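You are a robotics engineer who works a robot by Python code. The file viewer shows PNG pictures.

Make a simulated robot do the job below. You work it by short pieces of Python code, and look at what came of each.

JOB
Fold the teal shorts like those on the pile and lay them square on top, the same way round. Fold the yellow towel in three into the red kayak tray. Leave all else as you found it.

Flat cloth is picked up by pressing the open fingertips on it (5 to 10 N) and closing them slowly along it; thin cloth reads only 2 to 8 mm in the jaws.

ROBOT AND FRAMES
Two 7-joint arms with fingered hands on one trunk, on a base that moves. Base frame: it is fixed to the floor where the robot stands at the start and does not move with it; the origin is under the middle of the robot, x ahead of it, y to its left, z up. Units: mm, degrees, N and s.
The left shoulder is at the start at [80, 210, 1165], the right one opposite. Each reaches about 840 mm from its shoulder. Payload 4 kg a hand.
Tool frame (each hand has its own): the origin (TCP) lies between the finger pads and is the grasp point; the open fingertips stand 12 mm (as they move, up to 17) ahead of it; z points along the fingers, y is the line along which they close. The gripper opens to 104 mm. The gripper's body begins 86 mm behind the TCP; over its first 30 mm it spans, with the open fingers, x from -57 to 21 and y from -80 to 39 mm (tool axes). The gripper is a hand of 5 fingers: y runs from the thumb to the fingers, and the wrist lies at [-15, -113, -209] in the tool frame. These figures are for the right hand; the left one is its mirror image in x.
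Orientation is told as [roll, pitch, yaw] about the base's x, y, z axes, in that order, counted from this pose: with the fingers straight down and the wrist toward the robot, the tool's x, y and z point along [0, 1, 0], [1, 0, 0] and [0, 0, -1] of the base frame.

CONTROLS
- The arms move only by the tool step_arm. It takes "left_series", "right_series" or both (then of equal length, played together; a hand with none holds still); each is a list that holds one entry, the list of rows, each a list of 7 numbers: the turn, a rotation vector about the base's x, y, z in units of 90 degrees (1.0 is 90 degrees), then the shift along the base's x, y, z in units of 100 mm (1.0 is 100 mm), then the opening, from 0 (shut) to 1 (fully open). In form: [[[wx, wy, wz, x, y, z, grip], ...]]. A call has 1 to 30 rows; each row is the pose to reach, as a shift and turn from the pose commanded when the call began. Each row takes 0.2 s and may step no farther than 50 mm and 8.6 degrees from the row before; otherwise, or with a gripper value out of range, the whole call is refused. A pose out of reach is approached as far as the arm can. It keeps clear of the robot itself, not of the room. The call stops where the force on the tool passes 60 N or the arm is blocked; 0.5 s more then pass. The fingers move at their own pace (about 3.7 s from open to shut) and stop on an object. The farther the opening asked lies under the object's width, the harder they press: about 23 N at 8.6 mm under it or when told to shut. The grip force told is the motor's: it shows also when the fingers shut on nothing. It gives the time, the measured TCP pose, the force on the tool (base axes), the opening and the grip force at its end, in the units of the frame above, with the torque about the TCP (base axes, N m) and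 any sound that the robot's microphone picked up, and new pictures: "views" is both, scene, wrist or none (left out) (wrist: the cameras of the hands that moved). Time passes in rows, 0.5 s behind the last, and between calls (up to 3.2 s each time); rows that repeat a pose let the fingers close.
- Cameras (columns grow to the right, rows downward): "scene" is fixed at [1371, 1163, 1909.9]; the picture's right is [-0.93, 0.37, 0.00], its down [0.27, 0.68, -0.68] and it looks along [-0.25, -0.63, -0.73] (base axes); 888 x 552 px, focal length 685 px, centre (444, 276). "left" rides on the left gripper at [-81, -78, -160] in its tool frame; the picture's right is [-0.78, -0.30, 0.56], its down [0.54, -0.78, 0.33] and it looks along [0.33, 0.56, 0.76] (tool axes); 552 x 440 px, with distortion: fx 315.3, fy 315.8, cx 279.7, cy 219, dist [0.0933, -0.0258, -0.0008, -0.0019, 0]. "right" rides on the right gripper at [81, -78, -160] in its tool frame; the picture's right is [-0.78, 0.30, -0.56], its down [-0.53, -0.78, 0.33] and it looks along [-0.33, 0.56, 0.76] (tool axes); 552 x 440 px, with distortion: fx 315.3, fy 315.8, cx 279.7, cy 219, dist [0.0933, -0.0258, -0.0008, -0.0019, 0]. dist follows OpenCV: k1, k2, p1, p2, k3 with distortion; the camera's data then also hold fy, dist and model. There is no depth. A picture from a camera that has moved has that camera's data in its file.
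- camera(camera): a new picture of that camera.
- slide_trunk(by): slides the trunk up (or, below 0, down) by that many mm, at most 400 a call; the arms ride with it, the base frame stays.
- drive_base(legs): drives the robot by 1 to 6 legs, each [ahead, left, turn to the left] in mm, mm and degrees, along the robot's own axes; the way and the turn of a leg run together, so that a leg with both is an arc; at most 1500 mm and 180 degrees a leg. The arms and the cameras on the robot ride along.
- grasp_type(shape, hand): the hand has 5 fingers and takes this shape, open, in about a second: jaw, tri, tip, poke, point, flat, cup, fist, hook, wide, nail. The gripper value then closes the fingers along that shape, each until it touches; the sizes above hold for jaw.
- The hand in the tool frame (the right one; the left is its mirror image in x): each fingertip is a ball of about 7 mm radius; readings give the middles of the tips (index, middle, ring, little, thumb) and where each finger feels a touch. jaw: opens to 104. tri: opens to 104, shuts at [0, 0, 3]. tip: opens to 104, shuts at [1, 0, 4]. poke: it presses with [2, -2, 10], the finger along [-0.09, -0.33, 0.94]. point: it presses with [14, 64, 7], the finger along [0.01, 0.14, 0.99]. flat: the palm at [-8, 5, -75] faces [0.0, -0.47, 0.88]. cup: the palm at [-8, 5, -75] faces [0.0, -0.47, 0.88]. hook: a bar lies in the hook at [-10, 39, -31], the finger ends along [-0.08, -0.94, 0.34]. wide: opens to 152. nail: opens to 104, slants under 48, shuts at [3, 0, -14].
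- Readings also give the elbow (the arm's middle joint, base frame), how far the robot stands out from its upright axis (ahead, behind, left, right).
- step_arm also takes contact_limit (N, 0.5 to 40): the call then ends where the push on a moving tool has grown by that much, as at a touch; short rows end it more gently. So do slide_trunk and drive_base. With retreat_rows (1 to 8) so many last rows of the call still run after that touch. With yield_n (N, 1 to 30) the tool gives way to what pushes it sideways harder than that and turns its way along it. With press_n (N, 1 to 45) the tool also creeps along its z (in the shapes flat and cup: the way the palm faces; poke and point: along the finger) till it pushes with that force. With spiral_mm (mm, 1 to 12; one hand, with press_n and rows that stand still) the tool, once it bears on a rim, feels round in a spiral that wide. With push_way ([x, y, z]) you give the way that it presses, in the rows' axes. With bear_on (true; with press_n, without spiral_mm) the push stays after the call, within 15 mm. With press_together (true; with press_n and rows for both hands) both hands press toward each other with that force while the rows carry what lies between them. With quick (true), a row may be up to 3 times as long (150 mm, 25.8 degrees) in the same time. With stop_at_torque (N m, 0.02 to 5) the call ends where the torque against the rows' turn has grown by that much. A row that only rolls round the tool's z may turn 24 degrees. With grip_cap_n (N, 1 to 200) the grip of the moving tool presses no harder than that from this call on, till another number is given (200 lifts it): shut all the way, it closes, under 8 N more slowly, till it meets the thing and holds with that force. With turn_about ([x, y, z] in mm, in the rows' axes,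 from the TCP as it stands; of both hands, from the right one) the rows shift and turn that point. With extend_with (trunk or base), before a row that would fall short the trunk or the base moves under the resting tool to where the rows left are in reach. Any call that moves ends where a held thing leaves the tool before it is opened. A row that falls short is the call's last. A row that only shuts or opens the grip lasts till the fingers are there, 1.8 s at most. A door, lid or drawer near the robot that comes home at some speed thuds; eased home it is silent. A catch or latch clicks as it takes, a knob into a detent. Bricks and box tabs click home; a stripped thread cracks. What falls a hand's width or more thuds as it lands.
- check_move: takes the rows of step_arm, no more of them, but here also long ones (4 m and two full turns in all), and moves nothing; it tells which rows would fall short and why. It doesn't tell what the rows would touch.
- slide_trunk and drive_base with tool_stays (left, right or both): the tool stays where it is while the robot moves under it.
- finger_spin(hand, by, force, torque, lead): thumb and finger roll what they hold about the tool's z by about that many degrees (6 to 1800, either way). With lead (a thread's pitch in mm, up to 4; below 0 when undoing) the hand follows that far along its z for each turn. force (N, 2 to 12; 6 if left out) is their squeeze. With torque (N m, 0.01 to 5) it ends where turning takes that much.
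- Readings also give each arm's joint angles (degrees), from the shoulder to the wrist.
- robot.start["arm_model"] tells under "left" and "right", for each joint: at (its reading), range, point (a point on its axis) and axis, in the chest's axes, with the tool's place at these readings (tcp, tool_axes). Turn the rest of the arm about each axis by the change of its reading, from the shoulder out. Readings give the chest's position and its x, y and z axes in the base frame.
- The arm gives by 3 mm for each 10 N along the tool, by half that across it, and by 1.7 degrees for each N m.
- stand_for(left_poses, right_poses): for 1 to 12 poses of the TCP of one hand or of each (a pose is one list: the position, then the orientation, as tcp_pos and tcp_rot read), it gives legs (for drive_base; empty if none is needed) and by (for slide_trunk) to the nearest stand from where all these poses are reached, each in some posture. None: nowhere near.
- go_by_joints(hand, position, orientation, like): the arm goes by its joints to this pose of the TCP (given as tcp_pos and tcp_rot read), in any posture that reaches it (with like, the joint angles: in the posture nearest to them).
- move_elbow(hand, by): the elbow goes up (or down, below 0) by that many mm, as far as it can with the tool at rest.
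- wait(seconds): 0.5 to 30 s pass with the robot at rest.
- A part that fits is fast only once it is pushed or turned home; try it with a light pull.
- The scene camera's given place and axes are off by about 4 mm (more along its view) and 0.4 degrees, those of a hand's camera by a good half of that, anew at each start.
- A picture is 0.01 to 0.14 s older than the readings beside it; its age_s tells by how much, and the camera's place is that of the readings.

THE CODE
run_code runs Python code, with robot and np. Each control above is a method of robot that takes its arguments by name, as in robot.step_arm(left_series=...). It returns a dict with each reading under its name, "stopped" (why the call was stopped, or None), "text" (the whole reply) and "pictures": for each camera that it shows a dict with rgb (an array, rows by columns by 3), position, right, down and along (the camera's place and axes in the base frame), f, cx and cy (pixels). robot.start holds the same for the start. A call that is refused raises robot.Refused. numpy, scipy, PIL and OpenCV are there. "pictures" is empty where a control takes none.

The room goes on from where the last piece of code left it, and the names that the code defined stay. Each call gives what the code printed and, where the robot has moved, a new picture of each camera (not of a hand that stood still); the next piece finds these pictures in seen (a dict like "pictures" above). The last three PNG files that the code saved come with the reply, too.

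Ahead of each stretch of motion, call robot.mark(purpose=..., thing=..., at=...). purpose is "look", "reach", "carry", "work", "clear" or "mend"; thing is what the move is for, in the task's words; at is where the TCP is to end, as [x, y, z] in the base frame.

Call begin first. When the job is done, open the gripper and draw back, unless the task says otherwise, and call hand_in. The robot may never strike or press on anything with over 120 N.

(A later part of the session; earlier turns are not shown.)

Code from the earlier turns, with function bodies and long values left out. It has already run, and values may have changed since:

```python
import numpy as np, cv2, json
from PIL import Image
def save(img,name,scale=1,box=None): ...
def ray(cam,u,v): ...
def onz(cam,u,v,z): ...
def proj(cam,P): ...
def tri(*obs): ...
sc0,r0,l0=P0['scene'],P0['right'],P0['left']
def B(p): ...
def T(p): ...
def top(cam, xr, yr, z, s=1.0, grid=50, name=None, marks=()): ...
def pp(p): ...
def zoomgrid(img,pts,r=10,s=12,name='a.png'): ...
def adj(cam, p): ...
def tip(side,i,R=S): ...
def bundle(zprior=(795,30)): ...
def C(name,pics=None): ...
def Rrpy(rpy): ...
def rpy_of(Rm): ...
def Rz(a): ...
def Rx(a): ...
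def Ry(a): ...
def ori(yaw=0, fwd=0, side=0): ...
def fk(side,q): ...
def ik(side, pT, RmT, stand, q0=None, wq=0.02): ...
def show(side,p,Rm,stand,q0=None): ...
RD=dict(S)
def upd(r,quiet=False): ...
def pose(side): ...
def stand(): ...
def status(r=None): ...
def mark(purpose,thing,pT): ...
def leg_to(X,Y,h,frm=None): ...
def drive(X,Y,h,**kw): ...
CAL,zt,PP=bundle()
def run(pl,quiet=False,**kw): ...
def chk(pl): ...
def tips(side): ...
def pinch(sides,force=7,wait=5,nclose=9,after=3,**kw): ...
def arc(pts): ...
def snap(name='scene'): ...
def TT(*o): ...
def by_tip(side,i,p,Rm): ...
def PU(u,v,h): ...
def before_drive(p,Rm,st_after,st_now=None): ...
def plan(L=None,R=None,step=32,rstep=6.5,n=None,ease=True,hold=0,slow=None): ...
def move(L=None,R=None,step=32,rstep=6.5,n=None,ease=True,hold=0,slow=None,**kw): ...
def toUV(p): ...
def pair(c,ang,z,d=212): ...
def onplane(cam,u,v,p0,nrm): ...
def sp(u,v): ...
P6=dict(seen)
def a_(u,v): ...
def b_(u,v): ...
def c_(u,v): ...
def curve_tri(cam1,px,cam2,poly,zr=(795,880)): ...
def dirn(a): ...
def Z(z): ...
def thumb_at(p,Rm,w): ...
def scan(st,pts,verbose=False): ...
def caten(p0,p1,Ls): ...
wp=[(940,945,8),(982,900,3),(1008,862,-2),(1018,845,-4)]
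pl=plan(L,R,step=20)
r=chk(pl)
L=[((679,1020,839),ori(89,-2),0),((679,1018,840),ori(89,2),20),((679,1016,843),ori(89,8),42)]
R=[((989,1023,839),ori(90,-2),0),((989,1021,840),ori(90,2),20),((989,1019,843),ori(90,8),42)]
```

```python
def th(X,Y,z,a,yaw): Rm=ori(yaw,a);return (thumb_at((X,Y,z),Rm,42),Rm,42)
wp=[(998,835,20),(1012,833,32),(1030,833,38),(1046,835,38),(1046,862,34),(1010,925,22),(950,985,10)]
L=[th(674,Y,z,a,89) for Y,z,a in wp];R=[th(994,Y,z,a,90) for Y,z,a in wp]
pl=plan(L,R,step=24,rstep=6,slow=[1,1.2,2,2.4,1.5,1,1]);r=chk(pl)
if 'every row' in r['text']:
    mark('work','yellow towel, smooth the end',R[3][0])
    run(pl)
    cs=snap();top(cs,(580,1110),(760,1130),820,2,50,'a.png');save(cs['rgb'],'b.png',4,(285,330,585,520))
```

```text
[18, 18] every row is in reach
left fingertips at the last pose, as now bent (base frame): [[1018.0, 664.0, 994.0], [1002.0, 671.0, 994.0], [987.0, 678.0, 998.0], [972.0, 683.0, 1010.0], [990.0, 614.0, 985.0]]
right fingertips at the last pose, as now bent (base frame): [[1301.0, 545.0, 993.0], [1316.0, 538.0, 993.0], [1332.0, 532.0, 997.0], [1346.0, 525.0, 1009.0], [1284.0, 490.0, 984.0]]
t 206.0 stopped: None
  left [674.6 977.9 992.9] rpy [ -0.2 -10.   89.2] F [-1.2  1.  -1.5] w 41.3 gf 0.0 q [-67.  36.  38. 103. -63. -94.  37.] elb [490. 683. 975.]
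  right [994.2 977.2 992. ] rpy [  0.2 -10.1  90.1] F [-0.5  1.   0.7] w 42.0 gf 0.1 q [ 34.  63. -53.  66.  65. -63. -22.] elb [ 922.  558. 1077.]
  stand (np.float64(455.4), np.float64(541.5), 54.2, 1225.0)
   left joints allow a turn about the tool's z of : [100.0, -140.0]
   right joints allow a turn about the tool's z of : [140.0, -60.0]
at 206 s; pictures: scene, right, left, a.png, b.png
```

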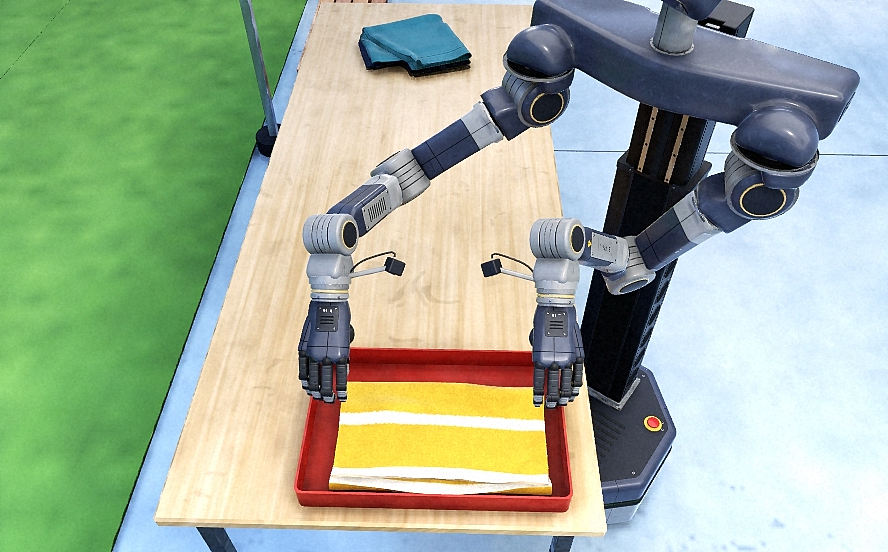

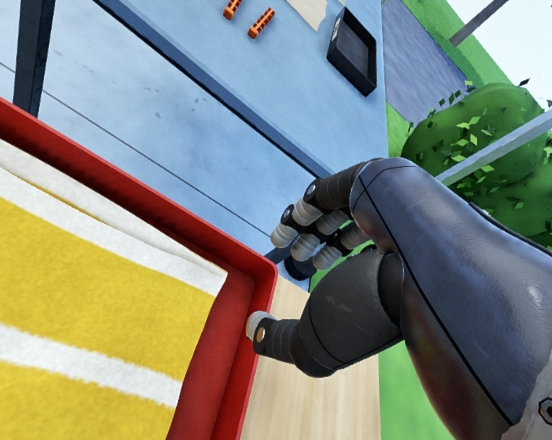

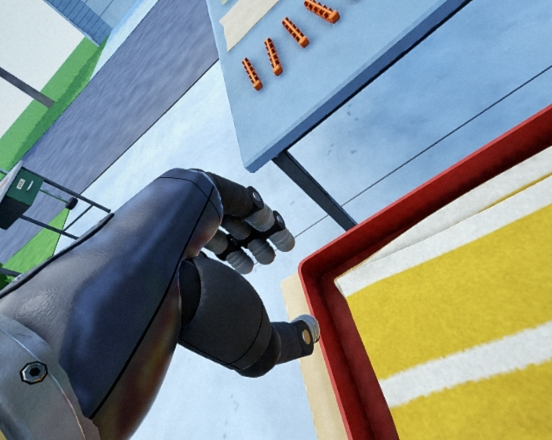

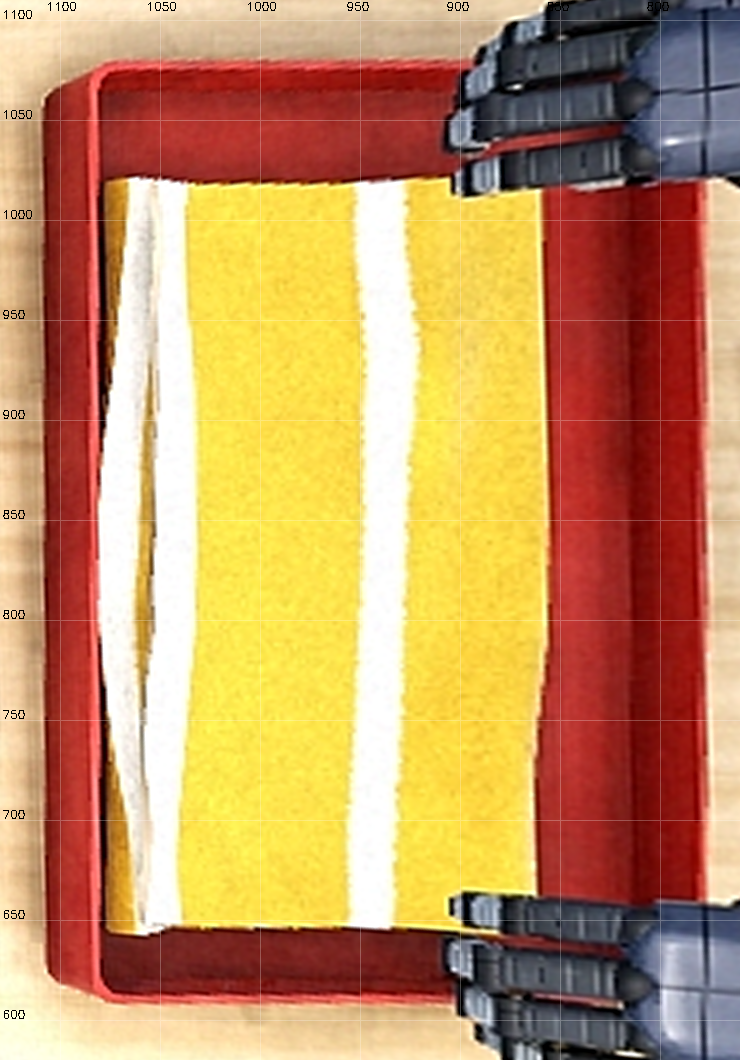

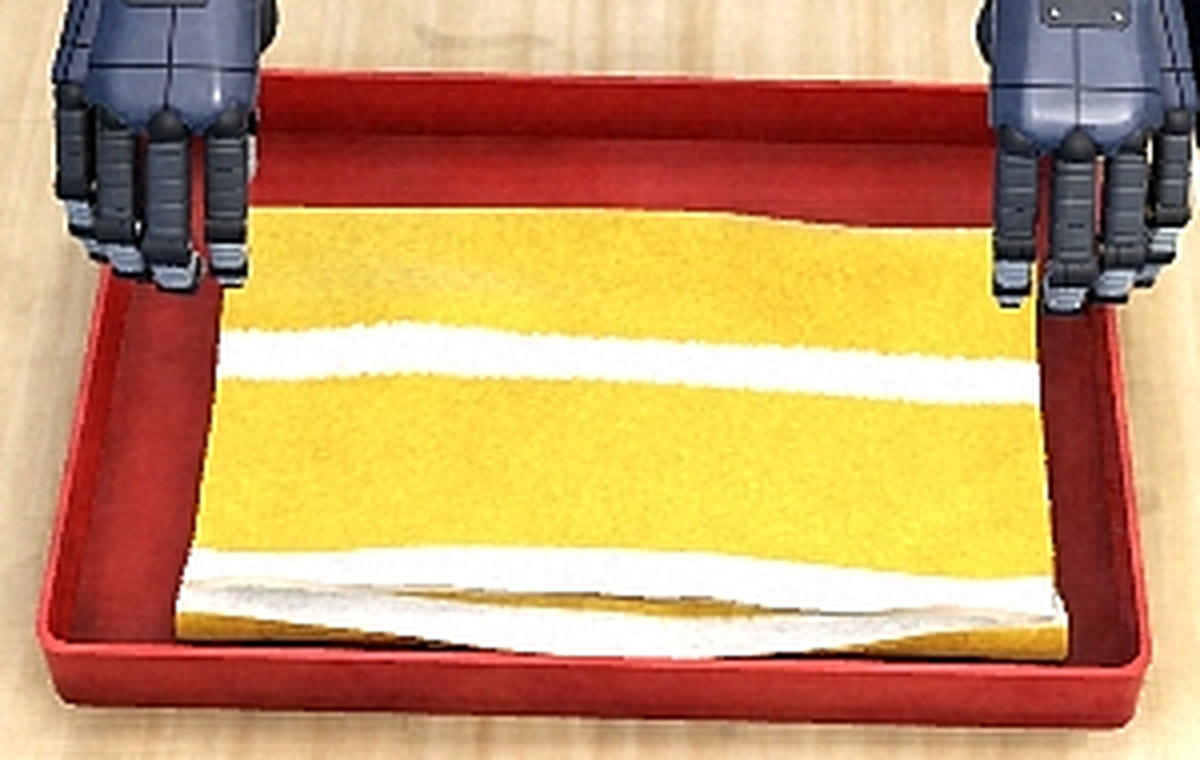

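```python
ims=[robot.camera(camera='scene')['pictures']['scene']['rgb'].astype(float) for _ in range(4)]
av2=np.mean(ims,0).astype(np.uint8)
a=np.array(Image.fromarray(sc0['rgb']).crop((345,5,490,90)).resize((1015,595),Image.LANCZOS));b=np.array(Image.fromarray(av2).crop((345,5,490,90)).resize((1015,595),Image.LANCZOS))
Image.fromarray(np.vstack([a,b])).save('a.png')
bl=(sc0['rgb']*0.5+av2*0.5).astype(np.uint8);save(bl,'b.png',3,(280,330,590,525))
c6s=adj(P6['scene'],CAL['scene']);c6r=adj(P6['right'],CAL['right'])
p,e=tri((c6s,345+512/7-.5,417/7-.5),(c6r,145+692/4-.5,80+253/4-.5));print('waist far corner',toUV(T(p)),e)
p,e=tri((c6s,345+868/7-.5,372/7-.5),(c6r,145+288/4-.5,80+44/4-.5));print('waist near loop',toUV(T(p)),e)
p,e=tri((c6s,345+660/7-.5,445/7-.5),(c6r,145+500/4-.5,80+200/4-.5));print('waist mid',toUV(T(p)),e)
```

```text
waist far corner [267.0, 172.0, 864.0] [0.7, 0.7]
waist near loop [267.0, 6.0, 854.0] [1.8, 1.8]
waist mid [271.0, 102.0, 839.0] [3.5, 3.5]
at 206 s; pictures: a.png, b.png
```

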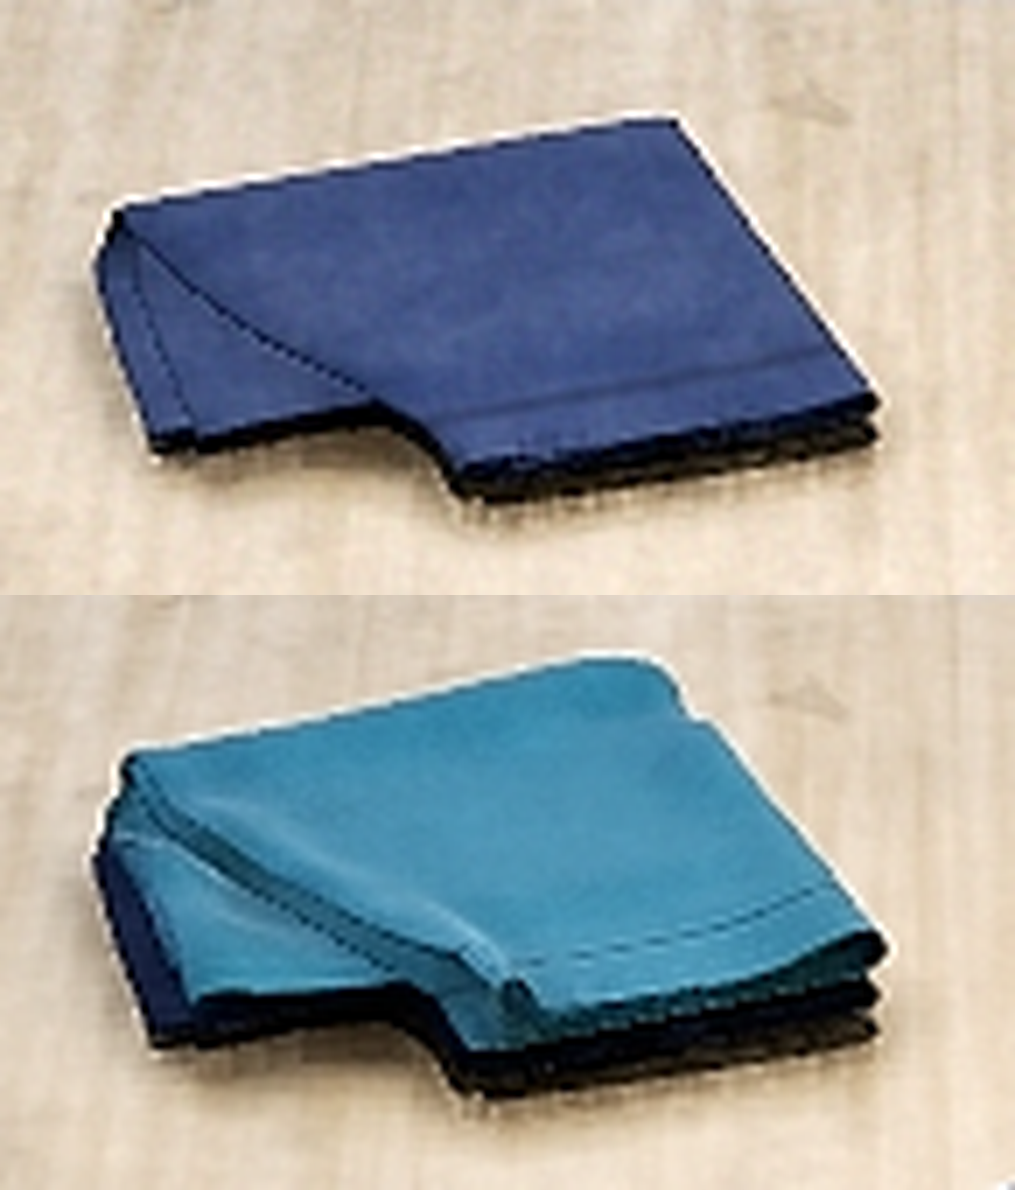

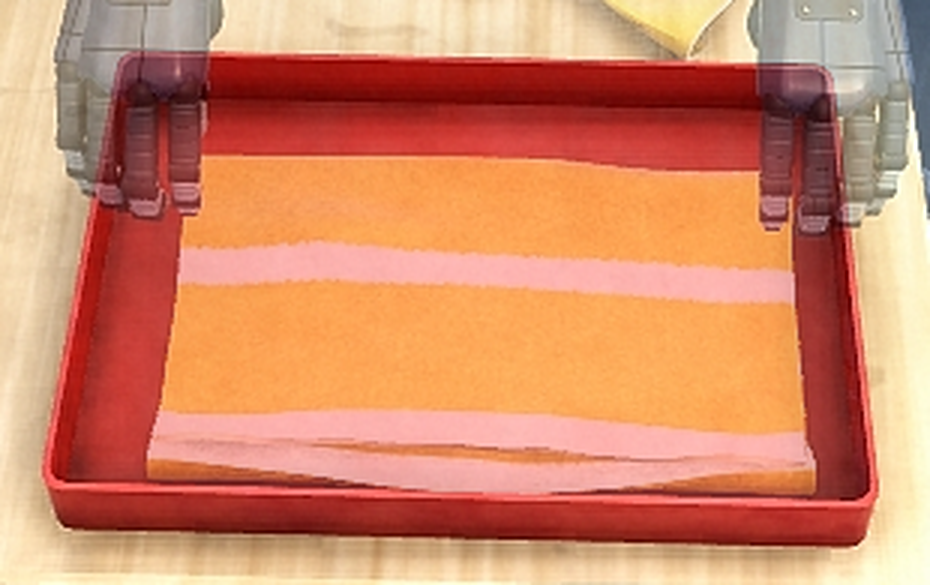

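```python
pl=plan([((640,900,1060),ori(75,22),104)],[((900,830,1060),ori(75,18),104)],step=20,n=12);r=chk(pl)
if 'every row' in r['text']:
    mark('clear','yellow towel',(900,830,1060))
    run(pl)
```

```text
[12, 12] every row is in reach
left fingertips at the last pose, as now bent (base frame): [[960.0, 600.0, 1067.0], [947.0, 610.0, 1067.0], [933.0, 620.0, 1071.0], [919.0, 627.0, 1083.0], [923.0, 561.0, 1047.0]]
right fingertips at the last pose, as now bent (base frame): [[1164.0, 443.0, 1065.0], [1177.0, 432.0, 1065.0], [1190.0, 422.0, 1069.0], [1200.0, 410.0, 1081.0], [1135.0, 396.0, 1049.0]]
t 208.7 stopped: None
  left [ 640.2  900.2 1059.8] rpy [  0.1 -21.9  75.2] F [ 1.   1.3 -0.6] w 98.4 gf 0.0 q [-81.  28.  29. 124. -70. -99.  27.] elb [438. 666. 952.]
  right [ 900.   830.2 1060. ] rpy [  0.1 -17.6  74.8] F [1.3 1.6 0.1] w 103.0 gf 0.0 q [ 60.  47. -58. 120.  46. -80.  10.] elb [ 881.  448. 1013.]
  stand (np.float64(455.4), np.float64(541.5), 54.2, 1224.7)
   left joints allow a turn about the tool's z of : [70.0, -170.0]
   right joints allow a turn about the tool's z of : [60.0, -200.0]
at 209 s; pictures: scene, right, left
```

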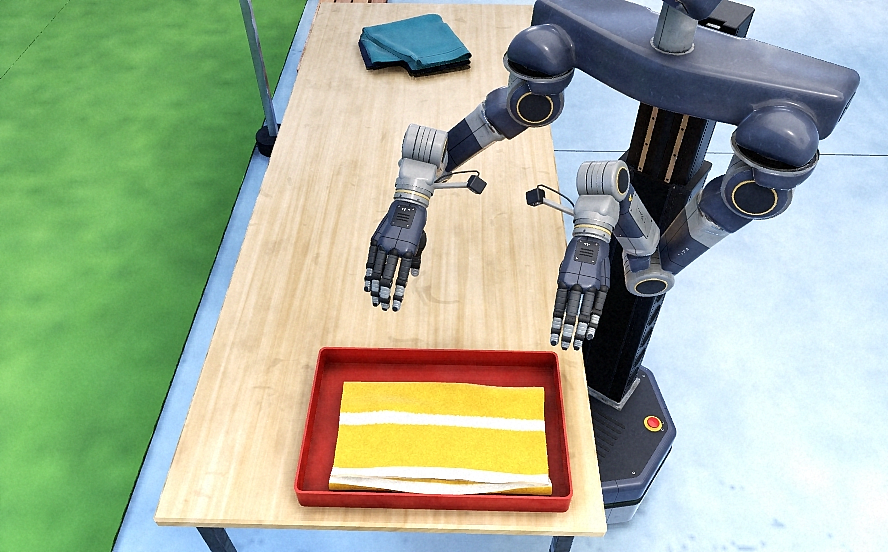

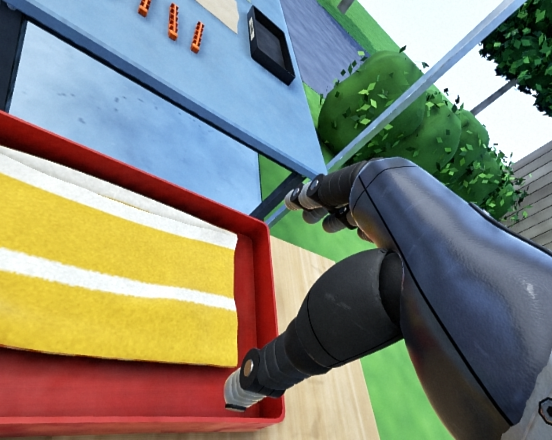

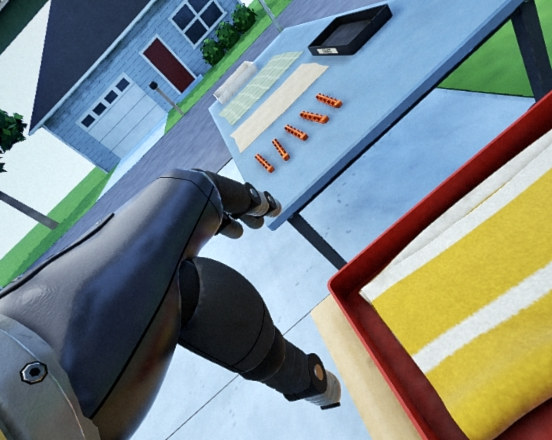

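Request:
hand_in()

```text
Handed in.
```

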